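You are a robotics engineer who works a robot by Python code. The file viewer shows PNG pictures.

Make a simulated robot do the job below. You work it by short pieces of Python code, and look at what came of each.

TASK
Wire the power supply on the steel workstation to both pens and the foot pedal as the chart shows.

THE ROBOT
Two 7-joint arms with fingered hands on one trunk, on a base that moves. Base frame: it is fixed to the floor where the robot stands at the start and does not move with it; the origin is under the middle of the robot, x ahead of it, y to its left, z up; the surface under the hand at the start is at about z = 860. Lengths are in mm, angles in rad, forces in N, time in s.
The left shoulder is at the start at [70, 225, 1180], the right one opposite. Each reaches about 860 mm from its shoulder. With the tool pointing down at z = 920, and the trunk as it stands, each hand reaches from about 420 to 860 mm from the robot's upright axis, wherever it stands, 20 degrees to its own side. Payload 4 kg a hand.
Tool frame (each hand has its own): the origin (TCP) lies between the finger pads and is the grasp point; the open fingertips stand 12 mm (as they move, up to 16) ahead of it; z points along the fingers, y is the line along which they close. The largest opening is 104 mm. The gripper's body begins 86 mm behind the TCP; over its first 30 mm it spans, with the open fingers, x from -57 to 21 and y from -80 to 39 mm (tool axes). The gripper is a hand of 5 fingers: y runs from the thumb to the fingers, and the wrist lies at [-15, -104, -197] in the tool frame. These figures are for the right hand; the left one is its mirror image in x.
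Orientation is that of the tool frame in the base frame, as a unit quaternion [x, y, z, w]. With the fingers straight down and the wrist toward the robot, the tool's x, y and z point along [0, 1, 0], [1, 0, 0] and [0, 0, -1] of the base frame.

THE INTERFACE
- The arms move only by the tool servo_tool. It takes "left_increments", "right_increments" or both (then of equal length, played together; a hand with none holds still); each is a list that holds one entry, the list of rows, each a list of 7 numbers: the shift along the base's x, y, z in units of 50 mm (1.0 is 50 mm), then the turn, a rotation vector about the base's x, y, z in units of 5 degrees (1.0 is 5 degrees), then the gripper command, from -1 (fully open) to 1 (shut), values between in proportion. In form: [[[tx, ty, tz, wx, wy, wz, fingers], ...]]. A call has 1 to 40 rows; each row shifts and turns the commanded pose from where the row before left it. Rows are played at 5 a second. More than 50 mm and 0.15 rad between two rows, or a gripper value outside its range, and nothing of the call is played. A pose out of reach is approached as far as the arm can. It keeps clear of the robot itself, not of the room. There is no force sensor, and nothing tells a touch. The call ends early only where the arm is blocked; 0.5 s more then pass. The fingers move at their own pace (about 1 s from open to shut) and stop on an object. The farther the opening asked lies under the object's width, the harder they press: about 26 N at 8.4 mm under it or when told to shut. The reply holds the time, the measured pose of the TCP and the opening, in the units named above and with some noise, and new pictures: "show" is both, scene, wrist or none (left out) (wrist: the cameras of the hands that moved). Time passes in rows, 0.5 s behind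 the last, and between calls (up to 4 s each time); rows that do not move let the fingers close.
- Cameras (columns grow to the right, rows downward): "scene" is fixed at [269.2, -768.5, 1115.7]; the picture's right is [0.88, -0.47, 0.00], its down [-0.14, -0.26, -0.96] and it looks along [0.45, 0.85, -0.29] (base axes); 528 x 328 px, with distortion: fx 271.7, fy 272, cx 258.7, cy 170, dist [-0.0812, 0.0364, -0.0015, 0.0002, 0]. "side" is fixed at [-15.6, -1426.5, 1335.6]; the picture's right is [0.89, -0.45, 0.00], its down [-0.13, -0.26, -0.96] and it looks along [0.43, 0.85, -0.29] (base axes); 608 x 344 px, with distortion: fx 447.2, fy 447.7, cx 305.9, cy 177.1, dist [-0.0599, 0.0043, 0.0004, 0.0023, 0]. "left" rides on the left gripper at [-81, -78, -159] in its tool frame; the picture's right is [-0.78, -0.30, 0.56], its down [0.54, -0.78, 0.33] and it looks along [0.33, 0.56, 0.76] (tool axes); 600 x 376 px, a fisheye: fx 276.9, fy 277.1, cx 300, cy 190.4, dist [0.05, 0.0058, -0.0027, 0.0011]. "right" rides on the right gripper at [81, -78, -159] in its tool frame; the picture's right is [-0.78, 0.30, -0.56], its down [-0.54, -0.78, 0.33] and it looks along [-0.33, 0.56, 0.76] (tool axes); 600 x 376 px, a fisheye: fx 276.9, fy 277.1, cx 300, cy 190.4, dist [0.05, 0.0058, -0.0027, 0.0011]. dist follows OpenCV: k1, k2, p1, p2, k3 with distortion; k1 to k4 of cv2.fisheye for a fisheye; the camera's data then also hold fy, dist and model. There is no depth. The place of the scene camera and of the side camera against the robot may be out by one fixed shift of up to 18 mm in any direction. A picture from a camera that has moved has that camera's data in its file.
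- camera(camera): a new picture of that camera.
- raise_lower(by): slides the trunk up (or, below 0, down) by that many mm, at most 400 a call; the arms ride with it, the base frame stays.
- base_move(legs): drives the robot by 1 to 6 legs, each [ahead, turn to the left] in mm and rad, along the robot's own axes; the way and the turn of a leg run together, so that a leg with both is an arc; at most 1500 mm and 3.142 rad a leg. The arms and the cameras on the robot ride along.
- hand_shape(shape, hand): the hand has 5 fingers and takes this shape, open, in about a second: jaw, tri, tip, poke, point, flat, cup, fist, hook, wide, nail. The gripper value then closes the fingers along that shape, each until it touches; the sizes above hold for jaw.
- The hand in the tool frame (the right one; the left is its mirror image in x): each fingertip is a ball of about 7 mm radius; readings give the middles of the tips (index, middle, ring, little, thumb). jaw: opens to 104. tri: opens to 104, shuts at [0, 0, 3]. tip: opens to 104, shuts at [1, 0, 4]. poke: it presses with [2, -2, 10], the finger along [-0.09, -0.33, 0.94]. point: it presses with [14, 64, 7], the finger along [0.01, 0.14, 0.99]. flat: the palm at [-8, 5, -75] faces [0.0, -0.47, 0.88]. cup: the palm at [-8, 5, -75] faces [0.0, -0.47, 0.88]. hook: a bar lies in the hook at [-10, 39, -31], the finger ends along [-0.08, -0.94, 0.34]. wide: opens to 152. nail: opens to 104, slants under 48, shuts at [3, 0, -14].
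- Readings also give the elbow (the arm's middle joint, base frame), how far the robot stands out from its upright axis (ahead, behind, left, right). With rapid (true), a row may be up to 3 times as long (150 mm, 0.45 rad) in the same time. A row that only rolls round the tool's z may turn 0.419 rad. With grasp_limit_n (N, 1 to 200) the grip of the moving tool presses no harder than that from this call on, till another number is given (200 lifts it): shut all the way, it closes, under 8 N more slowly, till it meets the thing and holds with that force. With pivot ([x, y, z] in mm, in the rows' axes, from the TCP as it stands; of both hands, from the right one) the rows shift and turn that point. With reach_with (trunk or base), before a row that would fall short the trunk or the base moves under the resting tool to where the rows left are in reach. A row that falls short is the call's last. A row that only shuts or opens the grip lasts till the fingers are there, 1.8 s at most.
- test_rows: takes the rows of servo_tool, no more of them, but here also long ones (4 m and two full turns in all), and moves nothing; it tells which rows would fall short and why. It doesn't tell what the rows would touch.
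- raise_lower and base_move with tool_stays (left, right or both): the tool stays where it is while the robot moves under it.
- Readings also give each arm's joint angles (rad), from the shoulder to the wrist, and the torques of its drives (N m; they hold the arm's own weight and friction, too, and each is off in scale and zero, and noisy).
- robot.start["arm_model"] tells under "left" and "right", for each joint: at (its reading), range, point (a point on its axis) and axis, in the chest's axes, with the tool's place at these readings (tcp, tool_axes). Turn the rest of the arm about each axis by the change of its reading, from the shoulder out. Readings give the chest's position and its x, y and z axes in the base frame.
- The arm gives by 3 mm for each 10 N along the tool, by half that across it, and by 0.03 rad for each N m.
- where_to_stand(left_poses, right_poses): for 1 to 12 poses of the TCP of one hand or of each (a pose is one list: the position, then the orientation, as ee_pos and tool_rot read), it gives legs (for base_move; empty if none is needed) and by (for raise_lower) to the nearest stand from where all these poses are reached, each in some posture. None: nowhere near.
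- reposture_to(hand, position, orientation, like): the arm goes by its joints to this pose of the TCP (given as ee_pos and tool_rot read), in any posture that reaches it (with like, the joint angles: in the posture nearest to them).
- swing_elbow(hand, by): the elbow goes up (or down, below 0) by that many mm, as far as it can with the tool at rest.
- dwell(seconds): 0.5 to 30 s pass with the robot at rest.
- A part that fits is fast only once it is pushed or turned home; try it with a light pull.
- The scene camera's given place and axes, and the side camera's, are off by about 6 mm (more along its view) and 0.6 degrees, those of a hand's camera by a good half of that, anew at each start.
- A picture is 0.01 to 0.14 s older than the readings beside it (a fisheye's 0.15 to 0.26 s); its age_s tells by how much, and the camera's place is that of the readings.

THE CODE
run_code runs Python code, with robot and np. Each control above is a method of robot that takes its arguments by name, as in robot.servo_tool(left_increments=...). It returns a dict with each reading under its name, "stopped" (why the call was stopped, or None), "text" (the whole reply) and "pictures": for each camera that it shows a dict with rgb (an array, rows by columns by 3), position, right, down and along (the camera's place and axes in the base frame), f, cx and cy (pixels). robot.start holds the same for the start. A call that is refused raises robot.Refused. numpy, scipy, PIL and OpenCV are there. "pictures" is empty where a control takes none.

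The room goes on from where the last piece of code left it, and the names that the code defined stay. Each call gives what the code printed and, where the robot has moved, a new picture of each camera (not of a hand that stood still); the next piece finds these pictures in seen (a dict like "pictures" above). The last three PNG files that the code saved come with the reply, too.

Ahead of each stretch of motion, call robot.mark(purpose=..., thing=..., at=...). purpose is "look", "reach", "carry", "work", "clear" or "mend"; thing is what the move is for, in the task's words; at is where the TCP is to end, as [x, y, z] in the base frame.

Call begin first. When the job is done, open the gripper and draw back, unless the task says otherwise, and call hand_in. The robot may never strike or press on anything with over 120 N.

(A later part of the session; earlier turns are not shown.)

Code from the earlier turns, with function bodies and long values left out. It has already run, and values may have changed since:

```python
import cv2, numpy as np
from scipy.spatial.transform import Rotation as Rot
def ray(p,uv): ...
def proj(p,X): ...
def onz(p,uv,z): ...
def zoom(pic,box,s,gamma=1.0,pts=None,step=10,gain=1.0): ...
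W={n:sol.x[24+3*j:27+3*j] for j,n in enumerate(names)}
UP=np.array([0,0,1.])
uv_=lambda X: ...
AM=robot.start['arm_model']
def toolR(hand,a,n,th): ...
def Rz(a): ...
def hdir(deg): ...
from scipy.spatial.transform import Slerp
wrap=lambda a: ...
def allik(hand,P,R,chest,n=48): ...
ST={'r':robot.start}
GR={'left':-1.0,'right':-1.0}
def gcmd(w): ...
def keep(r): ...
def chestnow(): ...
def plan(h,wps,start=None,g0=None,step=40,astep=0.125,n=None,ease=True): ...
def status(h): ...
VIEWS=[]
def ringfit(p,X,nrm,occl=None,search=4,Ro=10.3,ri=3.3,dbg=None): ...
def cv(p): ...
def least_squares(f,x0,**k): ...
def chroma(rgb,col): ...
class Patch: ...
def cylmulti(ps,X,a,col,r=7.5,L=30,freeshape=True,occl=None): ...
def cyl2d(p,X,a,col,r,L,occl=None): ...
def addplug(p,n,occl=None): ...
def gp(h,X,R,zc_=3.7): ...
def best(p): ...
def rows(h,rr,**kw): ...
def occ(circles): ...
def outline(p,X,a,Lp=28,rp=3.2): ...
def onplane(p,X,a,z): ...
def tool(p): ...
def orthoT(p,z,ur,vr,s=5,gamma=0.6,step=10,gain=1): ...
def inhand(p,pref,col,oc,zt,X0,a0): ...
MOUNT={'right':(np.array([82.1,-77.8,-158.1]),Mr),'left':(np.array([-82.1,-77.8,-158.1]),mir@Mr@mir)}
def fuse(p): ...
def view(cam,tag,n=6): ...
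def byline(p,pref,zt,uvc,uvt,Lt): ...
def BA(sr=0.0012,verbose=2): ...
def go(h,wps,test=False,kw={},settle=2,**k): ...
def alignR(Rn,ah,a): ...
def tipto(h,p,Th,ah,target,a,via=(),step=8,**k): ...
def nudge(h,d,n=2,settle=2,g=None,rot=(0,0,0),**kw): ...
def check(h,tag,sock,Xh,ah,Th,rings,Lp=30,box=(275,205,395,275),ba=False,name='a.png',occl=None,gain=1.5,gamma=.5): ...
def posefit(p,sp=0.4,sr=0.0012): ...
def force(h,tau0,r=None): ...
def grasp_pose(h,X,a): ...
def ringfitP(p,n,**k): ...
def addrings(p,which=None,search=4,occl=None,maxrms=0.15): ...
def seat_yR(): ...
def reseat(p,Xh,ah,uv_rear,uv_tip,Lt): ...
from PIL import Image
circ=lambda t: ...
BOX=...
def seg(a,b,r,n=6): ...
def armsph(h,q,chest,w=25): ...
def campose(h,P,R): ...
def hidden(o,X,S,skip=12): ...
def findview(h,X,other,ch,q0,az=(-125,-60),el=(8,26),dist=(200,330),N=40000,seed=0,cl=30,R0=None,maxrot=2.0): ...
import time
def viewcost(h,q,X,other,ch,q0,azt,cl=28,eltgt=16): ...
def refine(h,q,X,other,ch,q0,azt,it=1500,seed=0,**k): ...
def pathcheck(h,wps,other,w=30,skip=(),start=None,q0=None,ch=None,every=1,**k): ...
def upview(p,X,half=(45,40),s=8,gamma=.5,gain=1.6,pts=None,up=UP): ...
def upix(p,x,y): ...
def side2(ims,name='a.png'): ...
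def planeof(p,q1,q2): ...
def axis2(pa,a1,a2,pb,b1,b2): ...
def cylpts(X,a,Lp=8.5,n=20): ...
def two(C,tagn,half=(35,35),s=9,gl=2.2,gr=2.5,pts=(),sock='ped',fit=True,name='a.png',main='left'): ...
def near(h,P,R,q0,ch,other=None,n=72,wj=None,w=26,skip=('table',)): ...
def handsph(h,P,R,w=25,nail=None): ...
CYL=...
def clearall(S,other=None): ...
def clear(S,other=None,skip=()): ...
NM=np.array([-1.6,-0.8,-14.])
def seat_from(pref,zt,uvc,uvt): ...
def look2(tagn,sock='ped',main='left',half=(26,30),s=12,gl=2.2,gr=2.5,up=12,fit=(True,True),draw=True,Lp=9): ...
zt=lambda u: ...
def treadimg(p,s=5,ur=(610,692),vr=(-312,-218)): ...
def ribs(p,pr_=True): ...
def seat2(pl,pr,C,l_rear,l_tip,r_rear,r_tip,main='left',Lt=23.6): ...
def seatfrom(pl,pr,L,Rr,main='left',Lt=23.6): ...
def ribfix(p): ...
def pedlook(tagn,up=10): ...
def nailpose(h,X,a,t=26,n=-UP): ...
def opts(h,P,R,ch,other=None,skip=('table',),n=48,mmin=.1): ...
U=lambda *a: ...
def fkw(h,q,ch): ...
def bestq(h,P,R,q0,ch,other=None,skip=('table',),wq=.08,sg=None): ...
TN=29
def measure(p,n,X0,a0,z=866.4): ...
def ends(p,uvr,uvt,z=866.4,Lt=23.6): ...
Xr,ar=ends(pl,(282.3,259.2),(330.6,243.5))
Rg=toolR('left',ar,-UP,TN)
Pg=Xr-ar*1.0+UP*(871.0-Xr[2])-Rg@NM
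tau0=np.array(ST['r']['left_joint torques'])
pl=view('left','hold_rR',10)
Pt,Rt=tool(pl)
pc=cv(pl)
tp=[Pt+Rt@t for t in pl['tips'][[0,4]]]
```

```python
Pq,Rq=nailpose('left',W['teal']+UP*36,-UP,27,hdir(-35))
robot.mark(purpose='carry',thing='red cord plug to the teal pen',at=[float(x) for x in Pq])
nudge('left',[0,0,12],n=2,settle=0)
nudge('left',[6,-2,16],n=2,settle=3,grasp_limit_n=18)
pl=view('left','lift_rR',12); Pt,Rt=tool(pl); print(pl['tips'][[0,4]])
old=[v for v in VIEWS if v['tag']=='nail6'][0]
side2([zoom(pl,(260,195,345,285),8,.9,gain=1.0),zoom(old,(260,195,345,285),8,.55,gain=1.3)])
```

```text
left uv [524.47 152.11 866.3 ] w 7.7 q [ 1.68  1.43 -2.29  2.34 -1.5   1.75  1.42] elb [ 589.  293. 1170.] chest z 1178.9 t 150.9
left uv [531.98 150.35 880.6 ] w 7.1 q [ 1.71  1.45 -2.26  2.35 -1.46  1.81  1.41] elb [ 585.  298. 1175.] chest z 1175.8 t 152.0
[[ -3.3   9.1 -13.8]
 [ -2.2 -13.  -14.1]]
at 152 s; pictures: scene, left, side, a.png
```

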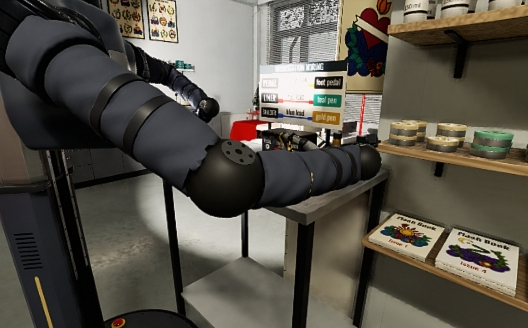

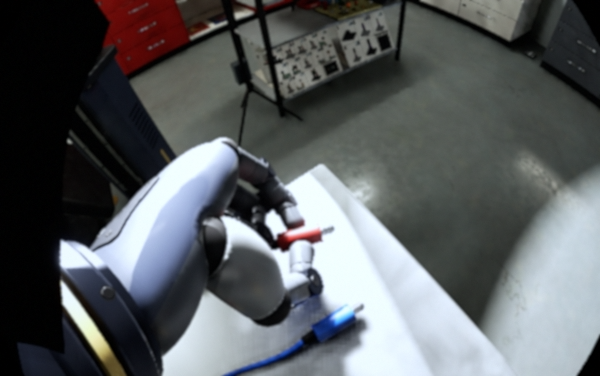

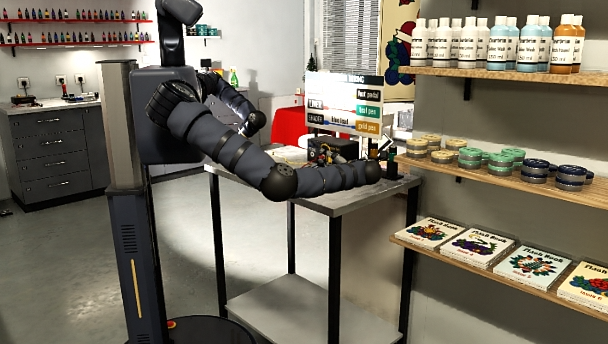

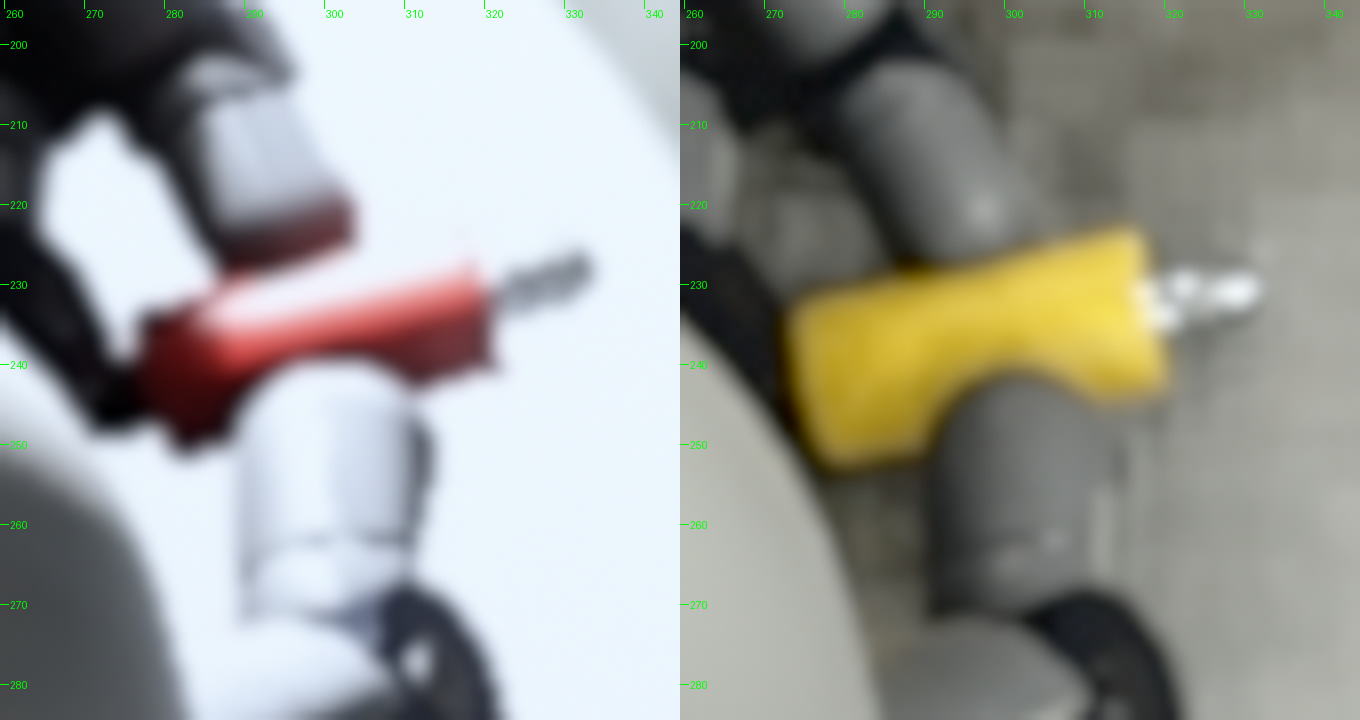

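```python
def seat_guess(p,uvr,uvt,t=27,y0=-2.6):
    Pt,Rt=tool(p); pc=cv(p); o,d1=ray(pc,uvr); _,d2=ray(pc,uvt); o=(o-Pt)@Rt; d1=d1@Rt; d2=d2@Rt; s=1 if p['cam']=='left' else -1
    def f(x):
        A=o+d1*x[0]; B=o+d2*x[1]; a=(B-A)/np.linalg.norm(B-A)
        return [(A+a*14.75)[1]-y0,np.degrees(np.arctan2(a[2],-s*a[0]))-t]
    x=least_squares(f,[180,190]).x; A=o+d1*x[0]; B=o+d2*x[1]; a=(B-A)/np.linalg.norm(B-A); print('len',np.linalg.norm(B-A).round(1)); return B-a*23.6,a,B
Xh,ah,Th=seat_guess(pl,(278,242.7),(333.5,227.3)); print(Xh,ah,Th)
ch=chestnow(); qR=np.array(ST['r']['right_joint angles']); qL=np.array(ST['r']['left_joint angles'])
SLs={}
for pen in ('teal','gold'):
    R=alignR(toolR('left',-UP,hdir(-35),27),ah,-UP); P=W[pen]+UP*2-R@Th; q=bestq('left',P,R,np.array([1,.5,-.8,1.2,-1.8,1.1,1.]),ch,None,skip=('table',pen)); SLs[pen]=armsph('left',q,ch,10); print(pen,q.round(2))
def vc2(q,q0,cl=40):
    h='right'; m=AM[h]; lo,hi=np.array(m['range']).T; mg=np.min(np.minimum(q-lo,hi-q)); P,R=fkw(h,q,ch); cp=campose(h,P,R); o=cp['position']; S=armsph(h,q,ch,30); H=S[13:]
    c=clear(S,SLs['teal']+SLs['gold']); cost=max(0,.25-mg)*50+max(0,cl-c[0])*.3+0.9*np.linalg.norm(q-q0); inf=[]
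    cost+=0.05*sum(max(0,uv_(p)[1]+r+400) for p,r in H if uv_(p)[0]+r>560)/5
    for pen in ('teal','gold'):
        X=W[pen]+UP*3; d=uv_(o-X); D=np.linalg.norm(d); az=np.degrees(np.arctan2(d[1],d[0])); el=np.degrees(np.arcsin(d[2]/D)); uv=proj(cp,X)
        cost+=D/150+abs(wrap(np.radians(az+150)))*.7+max(0,abs(el-11)-2.5)*.3+max(0,15-hidden(o,X,H))*.2+max(0,4-hidden(o,X,SLs[pen],skip=3))*.2+max(0,abs(uv[0]-300)-240)*.05+max(0,abs(uv[1]-188)-135)*.05
        inf.append((int(D),int(az),int(el),uv.round().tolist()))
    return cost,(P,R,c,round(mg,2),inf)
t0=time.time(); res_=[]
for sd in range(2):
    rng=np.random.default_rng(sd); q=qR.copy(); b,inf=vc2(q,qR); it=2500
    for i in range(it):
        q2=q+rng.normal(size=7)*rng.choice([.01,.03,.1]); c,inf2=vc2(q2,qR)
        if c<b+0.05*rng.exponential()*(1-i/it): b,q,inf=c,q2,inf2
    res_.append((b,q,inf)); print(round(b,2),q.round(2),uv_(inf[0]).round(),'z',uv_(inf[1][:,2]).round(2),'y',uv_(inf[1][:,1]).round(2),inf[2:],round(time.time()-t0))
print(qR)
```

```text
len 36.9
[ -3.55  -2.49 -14.25] [-0.89 -0.07  0.45] [-24.53  -4.19  -3.56]
teal [ 0.96  0.35 -0.63  1.2  -1.96  0.7   1.49]
gold [ 0.81  0.54 -0.53  1.45 -1.9   0.77  1.5 ]
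4.83 [ 0.92  0.4  -0.9   1.12 -0.92  1.09 -1.84] [ 668. -412.  992.] z [0.31 0.86 0.4 ] y [ 0.52  0.19 -0.83] ((np.float64(40.905394159383604), 'shelf'), np.float64(0.81), [(273, -142, 10, [184.0, 60.0]), (330, -130, 8, [204.0, 116.0])]) 22
4.87 [ 0.96  0.44 -0.97  1.09 -0.82  1.13 -1.89] [ 658. -423.  995.] z [0.28 0.87 0.4 ] y [ 0.51  0.22 -0.83] ((np.float64(43.55094767448702), 'shelf'), np.float64(0.84), [(283, -140, 10, [181.0, 56.0]), (341, -129, 8, [200.0, 109.0])]) 46
[ 0.95  0.45 -1.06  1.14 -0.74  1.48 -1.94]
at 152 s; pictures: none, as the robot has not moved
```

```python
Pv,Rv=res_[1][2][:2]; qv=res_[1][1]; SRv=armsph('right',qv,ch,30)
Pt,Rt=tool(pl)
Ri=alignR(toolR('left',-UP,hdir(-35),27),ah,-UP); Pi=W['teal']+UP*13-Ri@Th
sl=Slerp([0,1],Rot.from_matrix([Rt,Ri])); print(np.degrees(Rot.from_matrix(Ri@Rt.T).magnitude()),uv_(Pi))
S=lambda s:sl(s).as_matrix()
wpsL=[(U(575,130,915),S(.05),1,30),(U(660,70,985),S(.2),1,45),(U(750,-50,1065),S(.45),1,45),(U(800,-210,1100),S(.72),1,45),(U(845,-380,1070),S(.95),1,45),(Pi+UP*18,Ri,1,28),(Pi,Ri,1,12)]
print(pathcheck('left',wpsL,SRv,w=10,start=(Pt,Rt)))
pathcheck('right',[(Pv,Rv,gcmd(30))],armsph('left',qL,ch,10))
def both(wl,wr,startl=None,startr=None,test=False,settle=3,kl={},kr={},delay=0,**kw):
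    a=plan('left',wl,start=startl,**kl); b=plan('right',wr,start=startr,**kr); b=[[0.]*6+[GR['right']]]*delay+b; n=max(len(a),len(b))+settle
    a+=[[0.]*6+[a[-1][6]]]*(n-len(a)); b+=[[0.]*6+[b[-1][6]]]*(n-len(b))
    if test: print(n,robot.test_rows(left_increments=[a],right_increments=[b])['text']); return
    r=keep(robot.servo_tool(left_increments=[a],right_increments=[b],**kw)); GR['left']=a[-1][6]; GR['right']=b[-1][6]; status('left'); status('right'); return r
both(wpsL,[(Pv,Rv,gcmd(30),25)],startl=(Pt,Rt),test=True)
```

```text
114.02466694210501 [ 865.36 -446.64 1006.94]
[(0, 34, 'table', 0.15), (1, 51, 'table', 0.15), (2, 73, 'table', 0.04), (3, 97, 'table', 0.11), (4, 122, 'table', 0.13), (5, 120, 'chart', 0.19), (6, 105, 'chart', 0.26), (7, 95, 'chart', 0.34), (8, 89, 'chart', 0.41), (9, 89, 'chart', 0.47), (10, 90, 'chart', 0.5), (11, 90, 'chart', 0.54), (12, 89, 'chart', 0.57), (13, 85, 'chart', 0.62), (14, 77, 'chart', 0.69), (15, 68, 'chart', 0.75), (16, 60, 'chart', 0.68), (17, 53, 'chart', 0.62), (18, 55, 'chart', 0.67), (19, 54, 'teal', 0.72), (20, 39, 'teal', 0.75), (21, 31, 'teal', 0.76), (22, 26, 'teal', 0.76)]
[ 1.56  0.55 -1.8   1.21 -0.9   0.12  1.32]
[(0, 31, 'table', 0.57), (1, 35, 'table', 0.66), (2, 40, 'table', 0.76), (3, 43, 'table', 0.84), (4, 43, 'shelf', 0.85)]
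26 every row is in reach
left fingertips at the last pose, as now bent (base frame): [[941.0, -179.0, 1011.0], [913.0, -156.0, 1040.0], [915.0, -153.0, 1058.0], [917.0, -151.0, 1071.0], [948.0, -158.0, 1011.0]]
right fingertips at the last pose, as now bent (base frame): [[762.0, -201.0, 978.0], [742.0, -256.0, 976.0], [726.0, -261.0, 969.0], [715.0, -265.0, 964.0], [743.0, -218.0, 1015.0]]
at 152 s; pictures: scene, side
```

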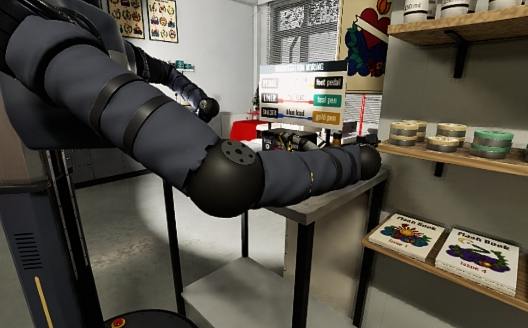

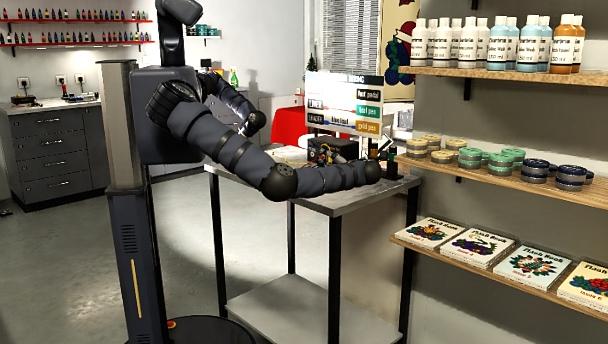

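```python
wpsL=[(U(585,128,905),S(.07),1,30),(U(665,70,980),S(.22),1,45),(U(750,-50,1065),S(.45),1,45),(U(795,-210,1100),S(.72),1,45),(U(830,-390,1068),S(.95),1,45),(Pi+UP*18,Ri,1,28),(Pi,Ri,1,12)]
both(wpsL,[(Pv,Rv,gcmd(30),25)],startl=(Pt,Rt))
pl,pr=look2('teal1',sock='teal',up=18,half=(26,34),s=12,gl=1.5,gr=1.8); tau0=np.array(ST['r']['left_joint torques'])
```

```text
left uv [ 865.14 -445.54 1006.8 ] w 6.0 q [ 1.48  0.56 -1.67  1.21 -1.26  0.17  1.58] elb [ 680.   27. 1151.] chest z 1178.9 t 157.3
right uv [ 657.93 -422.72  994.8 ] w 29.5 q [ 0.97  0.44 -0.98  1.07 -0.81  1.15 -1.9 ] elb [ 230. -553. 1016.] chest z 1178.9 t 157.3
left Lteal1 teal [353.27 222.18] [0.53 1.03] rms 0.061 
dv [-0.58 -0.37  0.13] [-0.01  0.01  0.  ] cost 1.6
right Rteal1 teal [179.64  55.13] [-0.27  0.6 ] rms 0.179 
dv [ 0.16 -0.33 -0.43] [-0.    0.01 -0.01] cost 0.2
tip-socket by seat [-0.61  0.35 13.28] [-0. -0. -1.] tips [[-4.1, 8.6, -14.2], [-3.3, -12.7, -15.2]]
e1 [-0.86 -0.52  0.  ] [ 0.63 -0.77  0.  ]
at 157 s; pictures: scene, right, left, side, a.png
```

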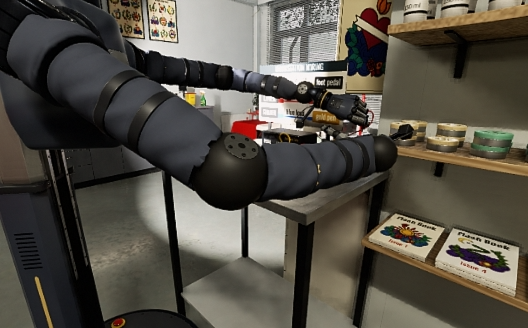

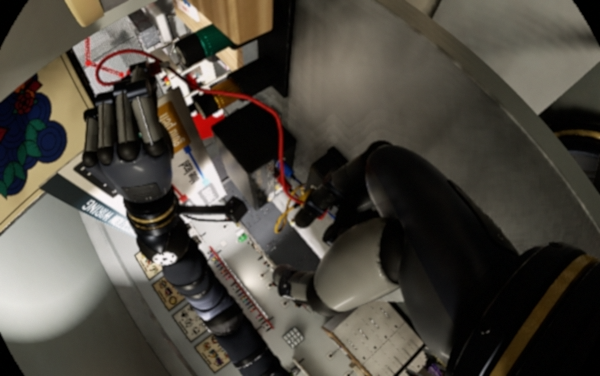

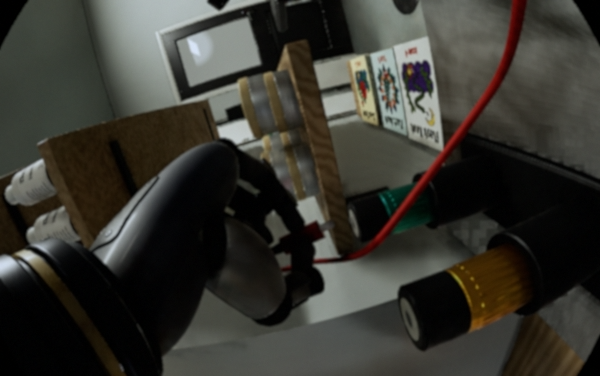

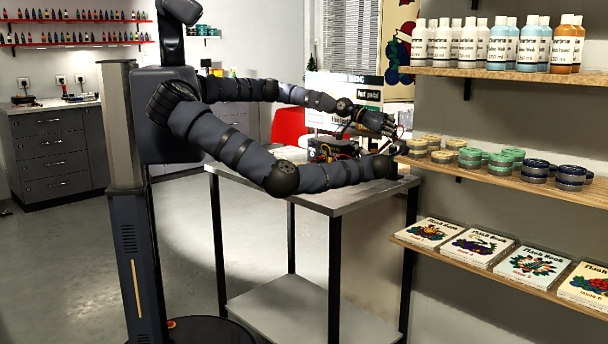

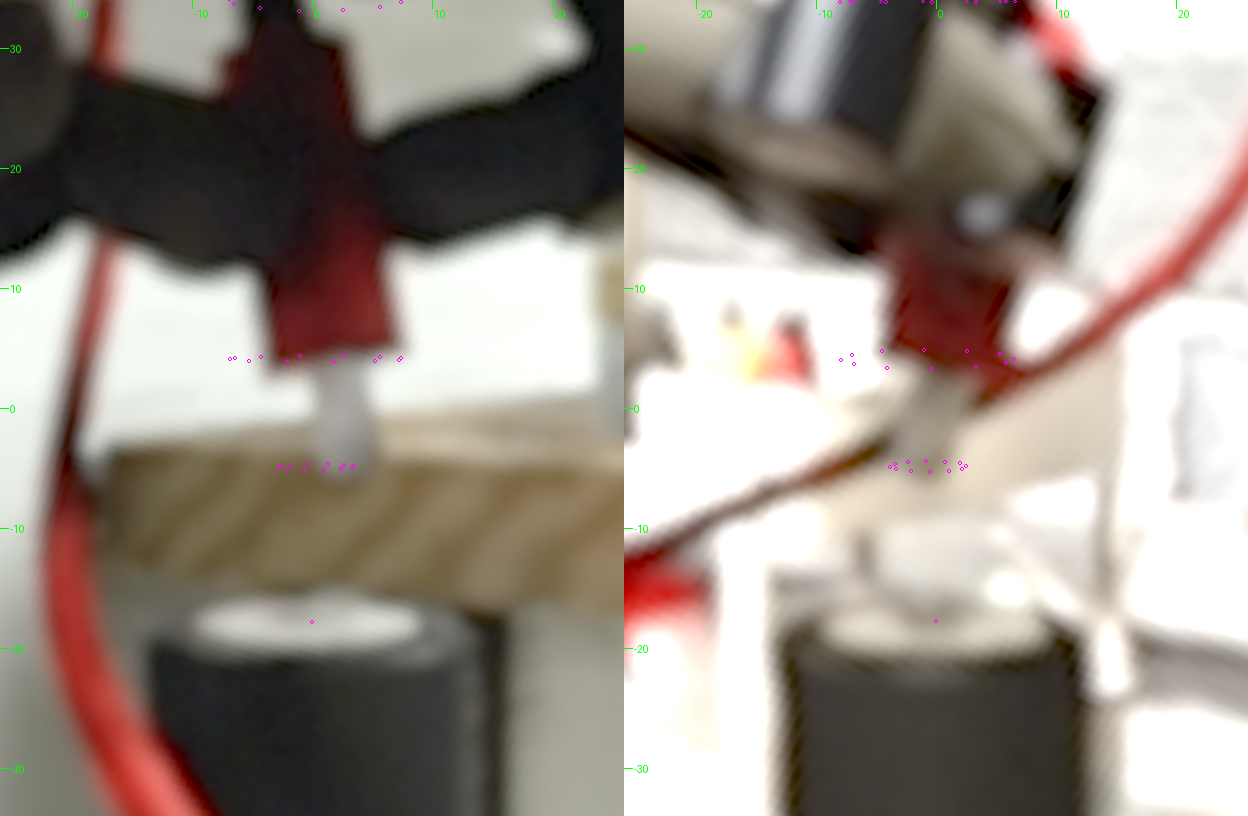

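```python
C=W['teal']+[0,0,18]
side2([upview(pl,C,(18,38),14,gain=1.0,gamma=.6),upview(pr,C,(18,38),14,gain=1.0,gamma=.7)])
upview(pr,W['teal']+[0,0,20],(130,110),4,gain=1.2,gamma=.6).save('b.png')
```

```text
at 157 s; pictures: a.png, b.png
```

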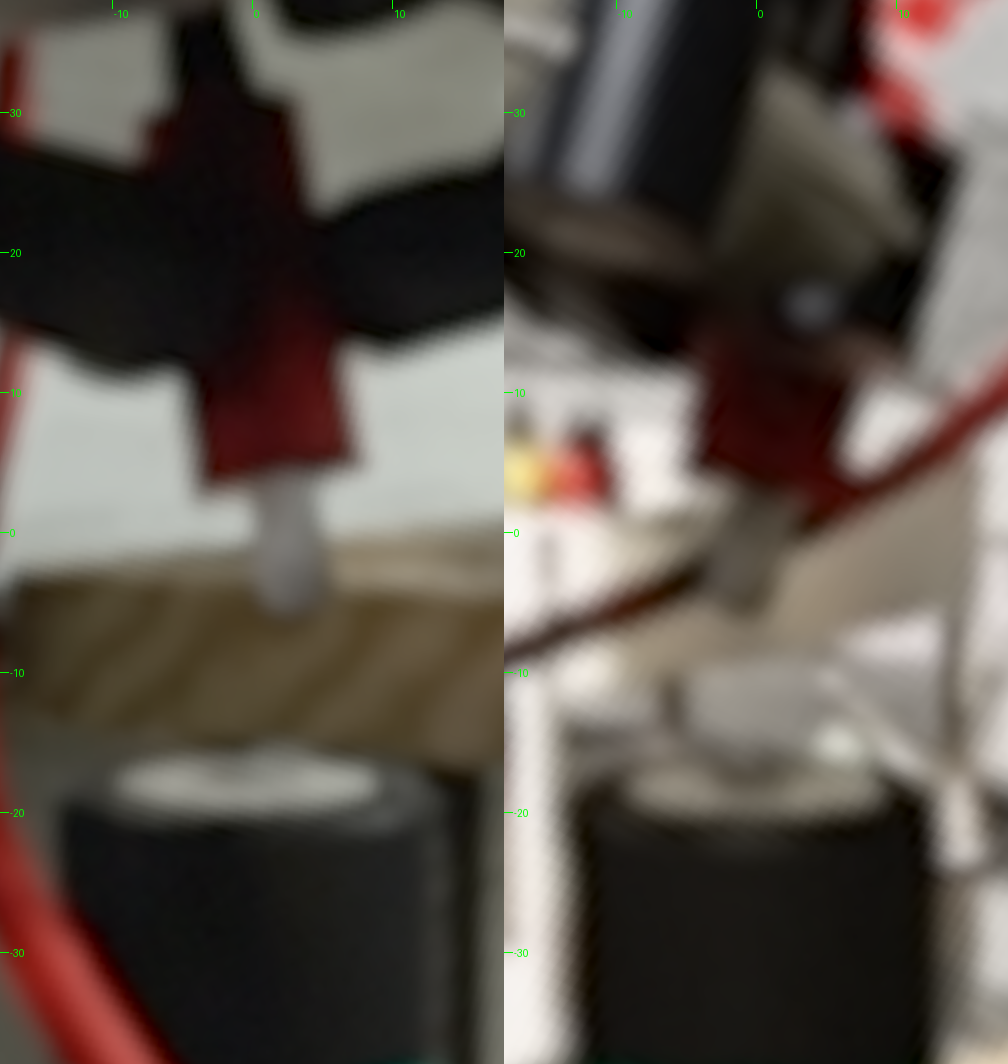

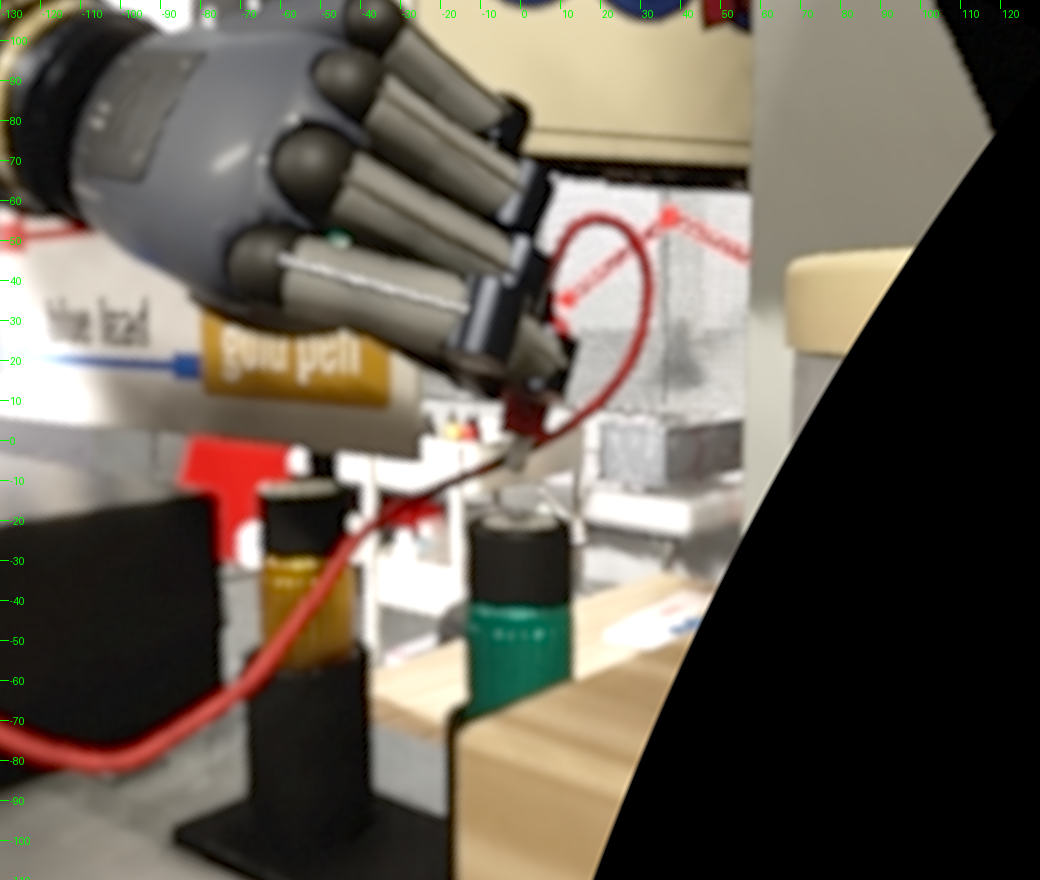

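```python
upview(pl,C,(18,38),1); upview(pr,C,(18,38),1)
L,Rr=seat2(pl,pr,C,(-2.3+.35,30),(3.1+.35,-6),(2.8+.3,12),(-1.8+.3,-5.8))
Xh,ah,Th,T,a=seatfrom(pl,pr,L,Rr,Lt=24); print(Xh,ah,Th,'tip-socket',uv_(T-W['teal']),uv_(a))
CYL['yplug']=((711.5,-265.2),7.5,942); BOX['yloop']=((700,735),(-268,-200),(900,982))
Pt,Rt=tool(pl); ch=chestnow(); qL=np.array(ST['r']['left_joint angles']); SRv=armsph('right',np.array(ST['r']['right_joint angles']),ch,30)
R0=alignR(Rt,ah,-UP)
for dpsi in (-15,-8,0,8,15,25):
    R=Rz(np.radians(dpsi))@R0; P=W['teal']-UP*10-R@Th; q=bestq('left',P,R,qL,ch,None,skip=('table','teal'),wq=.3)
    print(dpsi,q.round(2),{k:int(v) for k,v in clearall(armsph('left',q,ch,10),SRv).items() if v<45},'cam',uv_(P+R@MOUNT['left'][0]).round())
```

```text
[-3.03 -0.83 -9.18] [-0.98 -0.04  0.19] [-26.56  -1.68  -4.5 ] tip-socket [-3.53 -0.79 12.08] [-0.24  0.12 -0.96]
-15 [ 1.04  0.49 -0.98  1.06 -0.88  0.53  0.45] {'psu': -5, 'chart': 43, 'yloop': 31, 'gold': 8, 'teal': 5} cam [ 810. -264.  936.]
-8 [ 1.02  0.52 -1.01  1.18 -1.09  0.35  0.69] {'psu': 3, 'pblock': 44, 'yloop': 16, 'gold': 9, 'teal': 5, 'yplug': 42} cam [ 790. -271.  936.]
0 [ 1.11  0.56 -1.23  1.27 -1.8   0.1   1.56] {'psu': 25, 'pblock': 26, 'yloop': 4, 'gold': 12, 'teal': 5, 'yplug': 20} cam [ 767. -281.  936.]
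8 [ 0.87  0.41 -0.8   1.33 -2.49  0.34  1.9 ] {'pblock': 15, 'tread': 39, 'yloop': -1, 'gold': 16, 'teal': 5, 'yplug': 8} cam [ 747. -295.  936.]
15 [ 0.68  0.12 -0.37  1.37 -2.7   0.53  1.64] {'table': 17, 'shelf': 43, 'pblock': 12, 'tread': 29, 'yloop': -10, 'gold': 20, 'teal': 5, 'yplug': 12} cam [ 730. -309.  936.]
Traceback (most recent call last):
  File "code160", line 8, in <module>
    R=Rz(np.radians(dpsi))@R0; P=W['teal']-UP*10-R@Th; q=bestq('left',P,R,qL,ch,None,skip=('table','teal'),wq=.3)
                                                         ~~~~~^^^^^^^^^^^^^^^^^^^^^^^^^^^^^^^^^^^^^^^^^^^^^^^^^^^
  File "code146", line 5, in bestq
    return max(o,key=lambda x:min(x[0],.35)-wq*np.linalg.norm(x[1]-q0)+min(clear(armsph(h,x[1],ch,12),other,skip)[0],30)/100)[1]
           ~~~^^^^^^^^^^^^^^^^^^^^^^^^^^^^^^^^^^^^^^^^^^^^^^^^^^^^^^^^^^^^^^^^^^^^^^^^^^^^^^^^^^^^^^^^^^^^^^^^^^^^^^^^^^^^^^^
ValueError: max() iterable argument is empty
at 157 s; pictures: none, as the robot has not moved
```

```python
print(qL.round(2),uv_(ST['r']['left_elbow']).round())
for dpsi in (-4,0,4):
    R=Rz(np.radians(dpsi))@R0; P=W['teal']-UP*4-R@Th; print('dpsi',dpsi)
    for mg,q,el in sorted([x for x in allik('left',P,R,ch,36) if x[1][5]>0],key=lambda x:-x[2][2]):
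        c=clearall(armsph('left',q,ch,10)[:13],SRv); k=min(c,key=c.get)
        if el[2]>930: print('  ',uv_(el).round(),q.round(2),round(mg,2),k,int(c[k]))
R=R0; P=W['teal']+UP*4-R@Th
go('left',[(P,R,1,8)],start=(Pt,Rt),test=True)
```

```text
[ 1.48  0.56 -1.66  1.21 -1.26  0.18  1.58] [ 680.   27. 1151.]
dpsi -4
   [ 534. -207. 1228.] [ 1.78 -0.4   2.48  1.24  2.65  1.26 -0.51] 0.0 yloop 28
   [ 670.  -11. 1221.] [ 1.76  0.42 -2.42  1.24  1.74  0.53 -1.16] 0.14 yloop 28
   [ 676.    8. 1199.] [ 1.68  0.49 -2.24  1.24  1.63  0.42 -1.18] 0.32 yloop 28
   [ 679.   23. 1174.] [ 1.58  0.54 -2.05  1.24  1.48  0.32 -1.18] 0.51 yloop 28
   [ 678.   34. 1147.] [ 1.48  0.58 -1.85  1.24  1.27  0.22 -1.1 ] 0.71 yloop 28
   [ 675.   42. 1118.] [ 1.36  0.59 -1.64  1.24  0.82  0.13 -0.79] 0.92 yloop 28
   [ 669.   46. 1090.] [ 1.24  0.59 -1.43  1.24 -0.27  0.09  0.16] 0.99 yloop 25
   [ 659.   45. 1062.] [ 1.13  0.57 -1.23  1.24 -1.06  0.16  0.82] 0.97 yloop 20
   [ 647.   40. 1035.] [ 1.03  0.53 -1.03  1.24 -1.37  0.26  0.99] 0.93 yloop 15
   [ 634.   31. 1011.] [ 0.94  0.47 -0.84  1.24 -1.55  0.36  1.03] 0.87 yloop 11
   [618.  18. 990.] [ 0.86  0.4  -0.66  1.24 -1.68  0.47  1.02] 0.8 yloop 6
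   [ 490. -158.  977.] [ 0.82 -0.34  0.55  1.24 -2.48  1.17  0.5 ] 0.06 yloop -7
   [601.   2. 972.] [ 0.8   0.31 -0.5   1.24 -1.79  0.57  0.99] 0.72 yloop 2
   [ 502. -135.  962.] [ 0.77 -0.26  0.39  1.24 -2.38  1.11  0.59] 0.15 yloop -13
   [583. -17. 958.] [ 0.76  0.22 -0.34  1.24 -1.89  0.67  0.94] 0.63 yloop -2
   [ 515. -111.  952.] [ 0.74 -0.16  0.24  1.24 -2.28  1.03  0.67] 0.24 yloop -17
   [565. -39. 949.] [ 0.74  0.13 -0.2   1.24 -1.99  0.77  0.88] 0.53 yloop -9
   [531. -86. 946.] [ 0.73 -0.07  0.09  1.24 -2.18  0.95  0.75] 0.34 yloop -18
   [548. -62. 945.] [ 0.72  0.03 -0.05  1.24 -2.08  0.86  0.82] 0.43 yloop -14
dpsi 0
   [ 669.  -14. 1226.] [ 1.77  0.41 -2.43  1.28  1.97  0.52 -1.35] 0.13 yloop 20
   [ 675.    5. 1203.] [ 1.69  0.48 -2.26  1.28  1.91  0.42 -1.43] 0.31 yloop 20
   [ 678.   21. 1177.] [ 1.6   0.53 -2.07  1.28  1.85  0.32 -1.52] 0.5 yloop 20
   [ 678.   33. 1149.] [ 1.49  0.57 -1.87  1.28  1.81  0.22 -1.63] 0.7 yloop 20
   [ 675.   41. 1120.] [ 1.37  0.59 -1.66  1.28  1.84  0.11 -1.79] 0.91 yloop 20
   [ 659.   45. 1061.] [ 1.13  0.57 -1.24  1.28 -1.86  0.1   1.63] 0.97 yloop 16
   [ 647.   40. 1034.] [ 1.02  0.53 -1.04  1.28 -1.81  0.21  1.44] 0.93 yloop 11
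   [ 632.   31. 1009.] [ 0.93  0.47 -0.86  1.28 -1.85  0.31  1.34] 0.87 yloop 7
   [616.  19. 986.] [ 0.85  0.39 -0.68  1.28 -1.9   0.41  1.25] 0.8 yloop 3
   [ 479. -159.  972.] [ 0.79 -0.37  0.52  1.28 -2.52  1.1   0.55] 0.03 yloop -2
   [598.   2. 968.] [ 0.79  0.31 -0.52  1.28 -1.96  0.51  1.16] 0.71 yloop 0
   [ 492. -136.  957.] [ 0.74 -0.28  0.36  1.28 -2.43  1.04  0.64] 0.13 yloop -9
   [579. -17. 954.] [ 0.74  0.22 -0.36  1.28 -2.03  0.61  1.08] 0.62 yloop -5
   [ 506. -112.  946.] [ 0.72 -0.18  0.21  1.28 -2.34  0.96  0.73] 0.22 yloop -15
   [560. -39. 944.] [ 0.72  0.12 -0.22  1.28 -2.1   0.71  1.  ] 0.52 yloop -12
   [523. -87. 940.] [ 0.7  -0.08  0.07  1.28 -2.26  0.88  0.82] 0.32 yloop -18
   [541. -62. 940.] [ 0.7   0.02 -0.07  1.28 -2.18  0.8   0.91] 0.42 yloop -17
dpsi 4
   [ 667.  -19. 1229.] [ 1.78  0.39 -2.44  1.32  2.18  0.54 -1.53] 0.13 yloop 15
   [ 674.    0. 1206.] [ 1.7   0.46 -2.26  1.32  2.16  0.45 -1.66] 0.3 yloop 15
   [ 678.   17. 1180.] [ 1.61  0.52 -2.08  1.32  2.17  0.36 -1.82] 0.49 yloop 15
   [ 678.   29. 1151.] [ 1.49  0.56 -1.88  1.32  2.24  0.27 -2.03] 0.62 yloop 15
   [ 675.   38. 1121.] [ 1.37  0.58 -1.67  1.32  2.43  0.19 -2.36] 0.43 yloop 15
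   [ 659.   43. 1061.] [ 1.13  0.56 -1.26  1.32 -2.73  0.15  2.51] 0.13 yloop 14
   [ 646.   39. 1033.] [ 1.02  0.52 -1.06  1.32 -2.36  0.21  2.  ] 0.51 yloop 10
   [ 631.   30. 1007.] [ 0.92  0.46 -0.87  1.32 -2.21  0.29  1.71] 0.65 yloop 5
   [614.  18. 984.] [ 0.84  0.39 -0.7   1.32 -2.17  0.38  1.52] 0.69 yloop 1
   [ 469. -161.  968.] [ 0.76 -0.39  0.49  1.32 -2.56  1.03  0.59] 0.01 yloop 0
   [595.   2. 965.] [ 0.78  0.3  -0.54  1.32 -2.17  0.48  1.37] 0.69 yloop -1
   [ 482. -138.  952.] [ 0.72 -0.29  0.33  1.32 -2.49  0.96  0.7 ] 0.11 yloop -3
   [575. -18. 950.] [ 0.73  0.21 -0.38  1.32 -2.19  0.57  1.24] 0.61 yloop -9
   [ 498. -113.  941.] [ 0.69 -0.19  0.19  1.32 -2.41  0.89  0.81] 0.21 yloop -8
   [555. -39. 940.] [ 0.7   0.11 -0.24  1.32 -2.24  0.65  1.13] 0.51 yloop -14
   [515. -88. 936.] [ 0.68 -0.09  0.04  1.32 -2.35  0.82  0.91] 0.31 yloop -14
   [535. -63. 935.] [ 0.68  0.01 -0.1   1.32 -2.29  0.74  1.02] 0.41 yloop -16
6 every row is in reach
left fingertips at the last pose, as now bent (base frame): [[937.0, -176.0, 1001.0], [901.0, -152.0, 1022.0], [900.0, -148.0, 1039.0], [898.0, -145.0, 1052.0], [943.0, -155.0, 1002.0]]
at 157 s; pictures: scene, side
```

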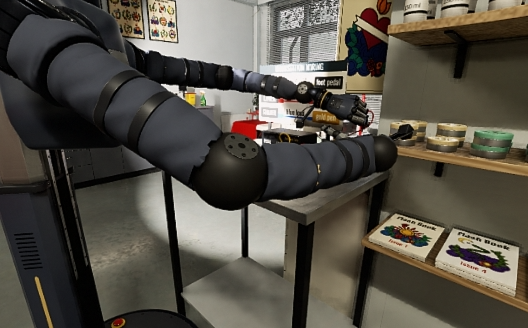

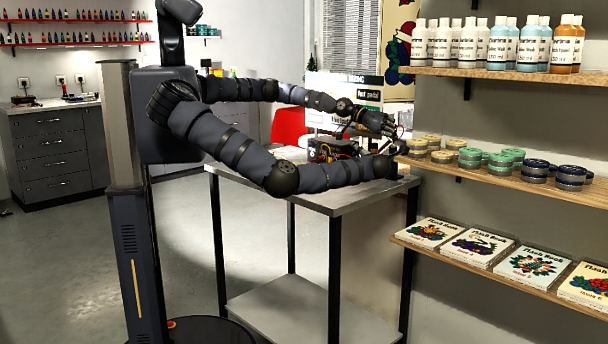

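```python
import inspect
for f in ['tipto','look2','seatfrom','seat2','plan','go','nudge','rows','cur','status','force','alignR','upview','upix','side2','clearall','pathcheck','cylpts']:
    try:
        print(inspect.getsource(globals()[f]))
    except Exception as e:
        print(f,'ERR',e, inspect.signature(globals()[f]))
```

```text
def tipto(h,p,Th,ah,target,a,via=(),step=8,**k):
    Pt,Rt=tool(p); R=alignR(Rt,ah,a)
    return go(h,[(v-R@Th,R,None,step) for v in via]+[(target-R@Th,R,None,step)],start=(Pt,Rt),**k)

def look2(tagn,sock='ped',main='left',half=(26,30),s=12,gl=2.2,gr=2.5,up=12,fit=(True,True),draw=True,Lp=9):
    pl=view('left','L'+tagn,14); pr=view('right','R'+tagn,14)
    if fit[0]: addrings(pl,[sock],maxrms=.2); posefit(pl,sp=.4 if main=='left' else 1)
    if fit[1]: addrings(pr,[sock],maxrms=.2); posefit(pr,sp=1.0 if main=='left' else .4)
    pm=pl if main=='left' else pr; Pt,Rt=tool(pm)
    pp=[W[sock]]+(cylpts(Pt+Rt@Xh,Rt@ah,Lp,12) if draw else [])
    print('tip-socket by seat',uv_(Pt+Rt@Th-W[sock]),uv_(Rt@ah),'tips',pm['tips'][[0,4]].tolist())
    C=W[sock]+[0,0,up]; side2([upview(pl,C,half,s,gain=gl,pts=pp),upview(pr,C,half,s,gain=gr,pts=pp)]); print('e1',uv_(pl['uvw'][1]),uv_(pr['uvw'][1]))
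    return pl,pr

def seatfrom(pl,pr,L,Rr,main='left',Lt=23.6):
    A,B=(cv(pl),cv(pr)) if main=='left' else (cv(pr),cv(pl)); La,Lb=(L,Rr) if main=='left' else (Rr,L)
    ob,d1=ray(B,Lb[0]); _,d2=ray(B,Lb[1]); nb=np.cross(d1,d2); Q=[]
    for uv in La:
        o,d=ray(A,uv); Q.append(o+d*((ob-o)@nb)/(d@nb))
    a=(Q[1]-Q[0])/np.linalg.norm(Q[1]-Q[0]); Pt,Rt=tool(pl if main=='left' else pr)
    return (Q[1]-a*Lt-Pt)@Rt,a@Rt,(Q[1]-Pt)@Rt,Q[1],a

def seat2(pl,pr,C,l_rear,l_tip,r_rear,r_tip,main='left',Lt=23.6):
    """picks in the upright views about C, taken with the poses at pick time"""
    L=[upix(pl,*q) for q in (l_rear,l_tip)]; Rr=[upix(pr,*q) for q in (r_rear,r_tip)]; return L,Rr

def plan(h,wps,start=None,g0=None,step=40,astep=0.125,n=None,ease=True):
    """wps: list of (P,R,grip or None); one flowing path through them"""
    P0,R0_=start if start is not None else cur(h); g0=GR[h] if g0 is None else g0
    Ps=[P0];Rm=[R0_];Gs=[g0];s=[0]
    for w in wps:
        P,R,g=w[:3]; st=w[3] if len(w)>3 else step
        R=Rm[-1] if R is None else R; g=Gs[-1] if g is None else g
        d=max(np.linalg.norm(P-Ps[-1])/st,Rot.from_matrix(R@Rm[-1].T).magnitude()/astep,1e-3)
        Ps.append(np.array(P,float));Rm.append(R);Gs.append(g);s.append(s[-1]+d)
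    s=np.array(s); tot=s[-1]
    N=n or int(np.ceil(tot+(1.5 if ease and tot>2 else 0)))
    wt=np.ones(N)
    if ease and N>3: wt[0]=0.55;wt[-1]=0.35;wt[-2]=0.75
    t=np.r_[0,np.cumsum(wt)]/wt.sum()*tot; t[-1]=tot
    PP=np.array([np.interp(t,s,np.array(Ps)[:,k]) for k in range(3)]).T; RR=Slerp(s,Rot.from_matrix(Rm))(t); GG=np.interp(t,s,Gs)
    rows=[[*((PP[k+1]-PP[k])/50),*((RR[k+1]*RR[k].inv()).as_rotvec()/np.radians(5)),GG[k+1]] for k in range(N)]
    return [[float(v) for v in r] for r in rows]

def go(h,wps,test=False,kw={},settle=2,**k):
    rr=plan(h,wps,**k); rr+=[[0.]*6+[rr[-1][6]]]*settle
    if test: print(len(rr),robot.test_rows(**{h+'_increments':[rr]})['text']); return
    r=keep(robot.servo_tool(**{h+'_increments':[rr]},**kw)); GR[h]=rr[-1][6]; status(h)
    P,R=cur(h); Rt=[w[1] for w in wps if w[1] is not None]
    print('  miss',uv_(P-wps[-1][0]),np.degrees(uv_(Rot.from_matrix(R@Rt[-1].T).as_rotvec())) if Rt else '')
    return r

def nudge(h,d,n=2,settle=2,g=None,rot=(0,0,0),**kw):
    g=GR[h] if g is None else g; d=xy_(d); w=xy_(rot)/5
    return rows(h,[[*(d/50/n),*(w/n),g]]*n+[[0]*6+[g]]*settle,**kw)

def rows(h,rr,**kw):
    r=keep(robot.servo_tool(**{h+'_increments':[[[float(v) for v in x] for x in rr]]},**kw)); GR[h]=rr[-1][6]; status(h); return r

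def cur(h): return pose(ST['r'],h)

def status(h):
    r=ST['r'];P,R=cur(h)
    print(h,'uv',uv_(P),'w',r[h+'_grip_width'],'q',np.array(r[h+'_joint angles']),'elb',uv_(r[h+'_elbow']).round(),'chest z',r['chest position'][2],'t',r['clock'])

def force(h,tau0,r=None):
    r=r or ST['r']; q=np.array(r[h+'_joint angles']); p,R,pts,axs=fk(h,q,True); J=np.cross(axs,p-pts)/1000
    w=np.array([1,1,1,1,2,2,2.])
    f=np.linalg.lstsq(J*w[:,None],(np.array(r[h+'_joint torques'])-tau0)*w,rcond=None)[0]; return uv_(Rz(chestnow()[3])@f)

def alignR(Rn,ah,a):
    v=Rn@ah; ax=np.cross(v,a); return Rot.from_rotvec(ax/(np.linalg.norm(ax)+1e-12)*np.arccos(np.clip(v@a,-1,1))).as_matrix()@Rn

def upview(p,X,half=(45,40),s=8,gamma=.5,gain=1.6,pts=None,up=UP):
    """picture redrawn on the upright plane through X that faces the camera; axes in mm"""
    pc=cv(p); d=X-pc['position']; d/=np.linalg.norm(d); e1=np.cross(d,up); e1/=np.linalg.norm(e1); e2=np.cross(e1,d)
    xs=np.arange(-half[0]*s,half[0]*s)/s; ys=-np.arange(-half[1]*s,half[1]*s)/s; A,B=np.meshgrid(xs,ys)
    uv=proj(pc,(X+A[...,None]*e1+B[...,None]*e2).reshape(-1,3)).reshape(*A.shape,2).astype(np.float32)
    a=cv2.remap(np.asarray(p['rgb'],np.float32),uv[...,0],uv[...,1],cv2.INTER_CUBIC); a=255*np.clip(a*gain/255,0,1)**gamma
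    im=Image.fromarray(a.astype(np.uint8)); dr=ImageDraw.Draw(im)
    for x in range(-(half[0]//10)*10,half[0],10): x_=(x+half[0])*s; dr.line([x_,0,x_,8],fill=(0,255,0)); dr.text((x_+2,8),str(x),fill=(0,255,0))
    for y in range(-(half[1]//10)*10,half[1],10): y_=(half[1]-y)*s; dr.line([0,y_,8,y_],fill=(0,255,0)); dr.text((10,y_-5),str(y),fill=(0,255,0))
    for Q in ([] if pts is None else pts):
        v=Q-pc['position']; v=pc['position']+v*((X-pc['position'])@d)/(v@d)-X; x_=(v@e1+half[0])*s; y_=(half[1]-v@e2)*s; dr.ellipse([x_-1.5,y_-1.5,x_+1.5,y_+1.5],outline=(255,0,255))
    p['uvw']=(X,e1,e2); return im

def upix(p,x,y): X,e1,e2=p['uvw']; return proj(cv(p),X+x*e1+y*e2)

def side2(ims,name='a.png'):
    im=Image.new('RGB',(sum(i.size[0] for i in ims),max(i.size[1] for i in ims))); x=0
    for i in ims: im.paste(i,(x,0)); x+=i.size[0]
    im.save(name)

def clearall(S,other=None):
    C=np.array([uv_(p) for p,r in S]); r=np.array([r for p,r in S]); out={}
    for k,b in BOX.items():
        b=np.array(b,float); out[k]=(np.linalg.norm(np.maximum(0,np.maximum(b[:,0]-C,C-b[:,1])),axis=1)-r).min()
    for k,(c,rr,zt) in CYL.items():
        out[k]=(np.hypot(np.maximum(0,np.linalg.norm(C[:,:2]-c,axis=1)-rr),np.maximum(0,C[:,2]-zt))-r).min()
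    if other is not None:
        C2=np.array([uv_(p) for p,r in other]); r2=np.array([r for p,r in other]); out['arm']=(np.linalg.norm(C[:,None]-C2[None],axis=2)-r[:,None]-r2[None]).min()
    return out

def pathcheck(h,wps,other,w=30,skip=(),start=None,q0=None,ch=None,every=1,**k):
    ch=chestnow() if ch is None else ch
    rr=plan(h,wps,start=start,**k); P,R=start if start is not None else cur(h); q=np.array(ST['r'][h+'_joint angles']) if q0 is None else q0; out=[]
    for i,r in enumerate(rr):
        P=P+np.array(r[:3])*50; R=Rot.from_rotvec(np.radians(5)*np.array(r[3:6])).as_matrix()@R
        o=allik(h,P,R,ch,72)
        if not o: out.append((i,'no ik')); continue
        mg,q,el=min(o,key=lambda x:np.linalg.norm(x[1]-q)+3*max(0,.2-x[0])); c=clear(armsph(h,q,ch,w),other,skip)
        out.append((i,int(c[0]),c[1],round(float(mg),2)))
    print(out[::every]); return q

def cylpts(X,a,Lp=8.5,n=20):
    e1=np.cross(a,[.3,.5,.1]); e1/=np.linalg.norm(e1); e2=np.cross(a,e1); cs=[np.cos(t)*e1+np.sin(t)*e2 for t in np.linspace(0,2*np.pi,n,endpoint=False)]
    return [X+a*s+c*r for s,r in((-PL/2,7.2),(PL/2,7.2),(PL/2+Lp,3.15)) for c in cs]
at 157 s; pictures: none, as the robot has not moved
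```

```python
status('left'); status('right')
pl,pr=look2('teal2',sock='teal',half=(30,36),s=10,up=18)
Pt,Rt=tool(pl)
print(Xh,ah,Th)
Image.fromarray(pl['rgb']).save('b.png'); Image.fromarray(pr['rgb']).save('c.png')
```

```text
left uv [ 865.14 -445.54 1006.8 ] w 6.0 q [ 1.48  0.56 -1.67  1.21 -1.26  0.17  1.58] elb [ 680.   27. 1151.] chest z 1178.9 t 157.3
right uv [ 657.93 -422.72  994.8 ] w 29.5 q [ 0.97  0.44 -0.98  1.07 -0.81  1.15 -1.9 ] elb [ 230. -553. 1016.] chest z 1178.9 t 157.3
left Lteal2 teal [353.27 222.18] [0.53 1.03] rms 0.061 
dv [-0.58 -0.37  0.13] [-0.01  0.01  0.  ] cost 1.6
right Rteal2 teal [179.67  55.15] [-0.24  0.62] rms 0.181 
dv [ 0.19 -0.35 -0.42] [-0.    0.01 -0.01] cost 0.2
tip-socket by seat [-3.53 -0.79 12.08] [-0.24  0.12 -0.96] tips [[-4.1, 8.6, -14.2], [-3.3, -12.7, -15.2]]
e1 [-0.86 -0.52  0.  ] [ 0.63 -0.77  0.  ]
[-3.03 -0.83 -9.18] [-0.98 -0.04  0.19] [-26.56  -1.68  -4.5 ]
Traceback (most recent call last):
  File "code163", line 5, in <module>
    Image.fromarray(pl['rgb']).save('b.png'); Image.fromarray(pr['rgb']).save('c.png')
    ~~~~~~~~~~~~~~~^^^^^^^^^^^
TypeError: Cannot handle this data type: (1, 1, 3), <f8
at 157 s; pictures: a.png
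```

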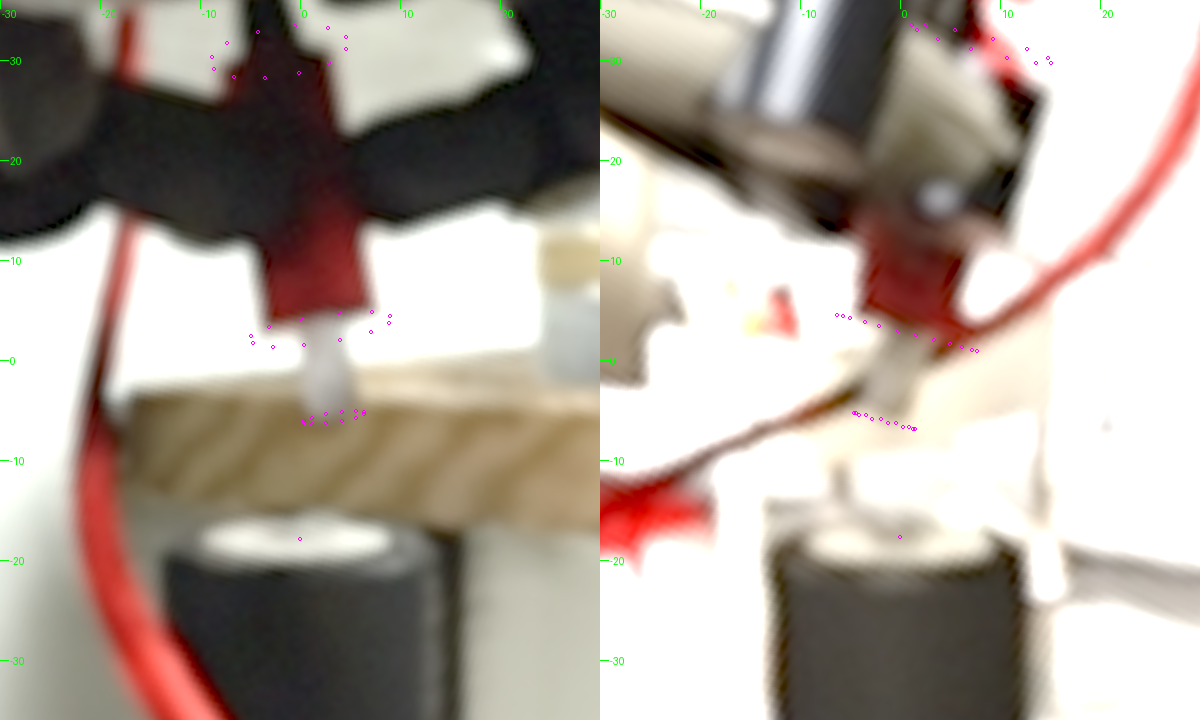

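```python
def big(p,name,s=2,gain=1.0,gamma=.8):
    a=255*np.clip(np.asarray(p['rgb'],float)*gain/255,0,1)**gamma
    im=Image.fromarray(a.astype(np.uint8)); im.resize((im.size[0]*s,im.size[1]*s),Image.LANCZOS).save(name)
big(pl,'a.png'); big(pr,'b.png')
ps=view('scene','Steal2',6); big(ps,'c.png')
```

```text
at 157 s; pictures: a.png, b.png, c.png
```

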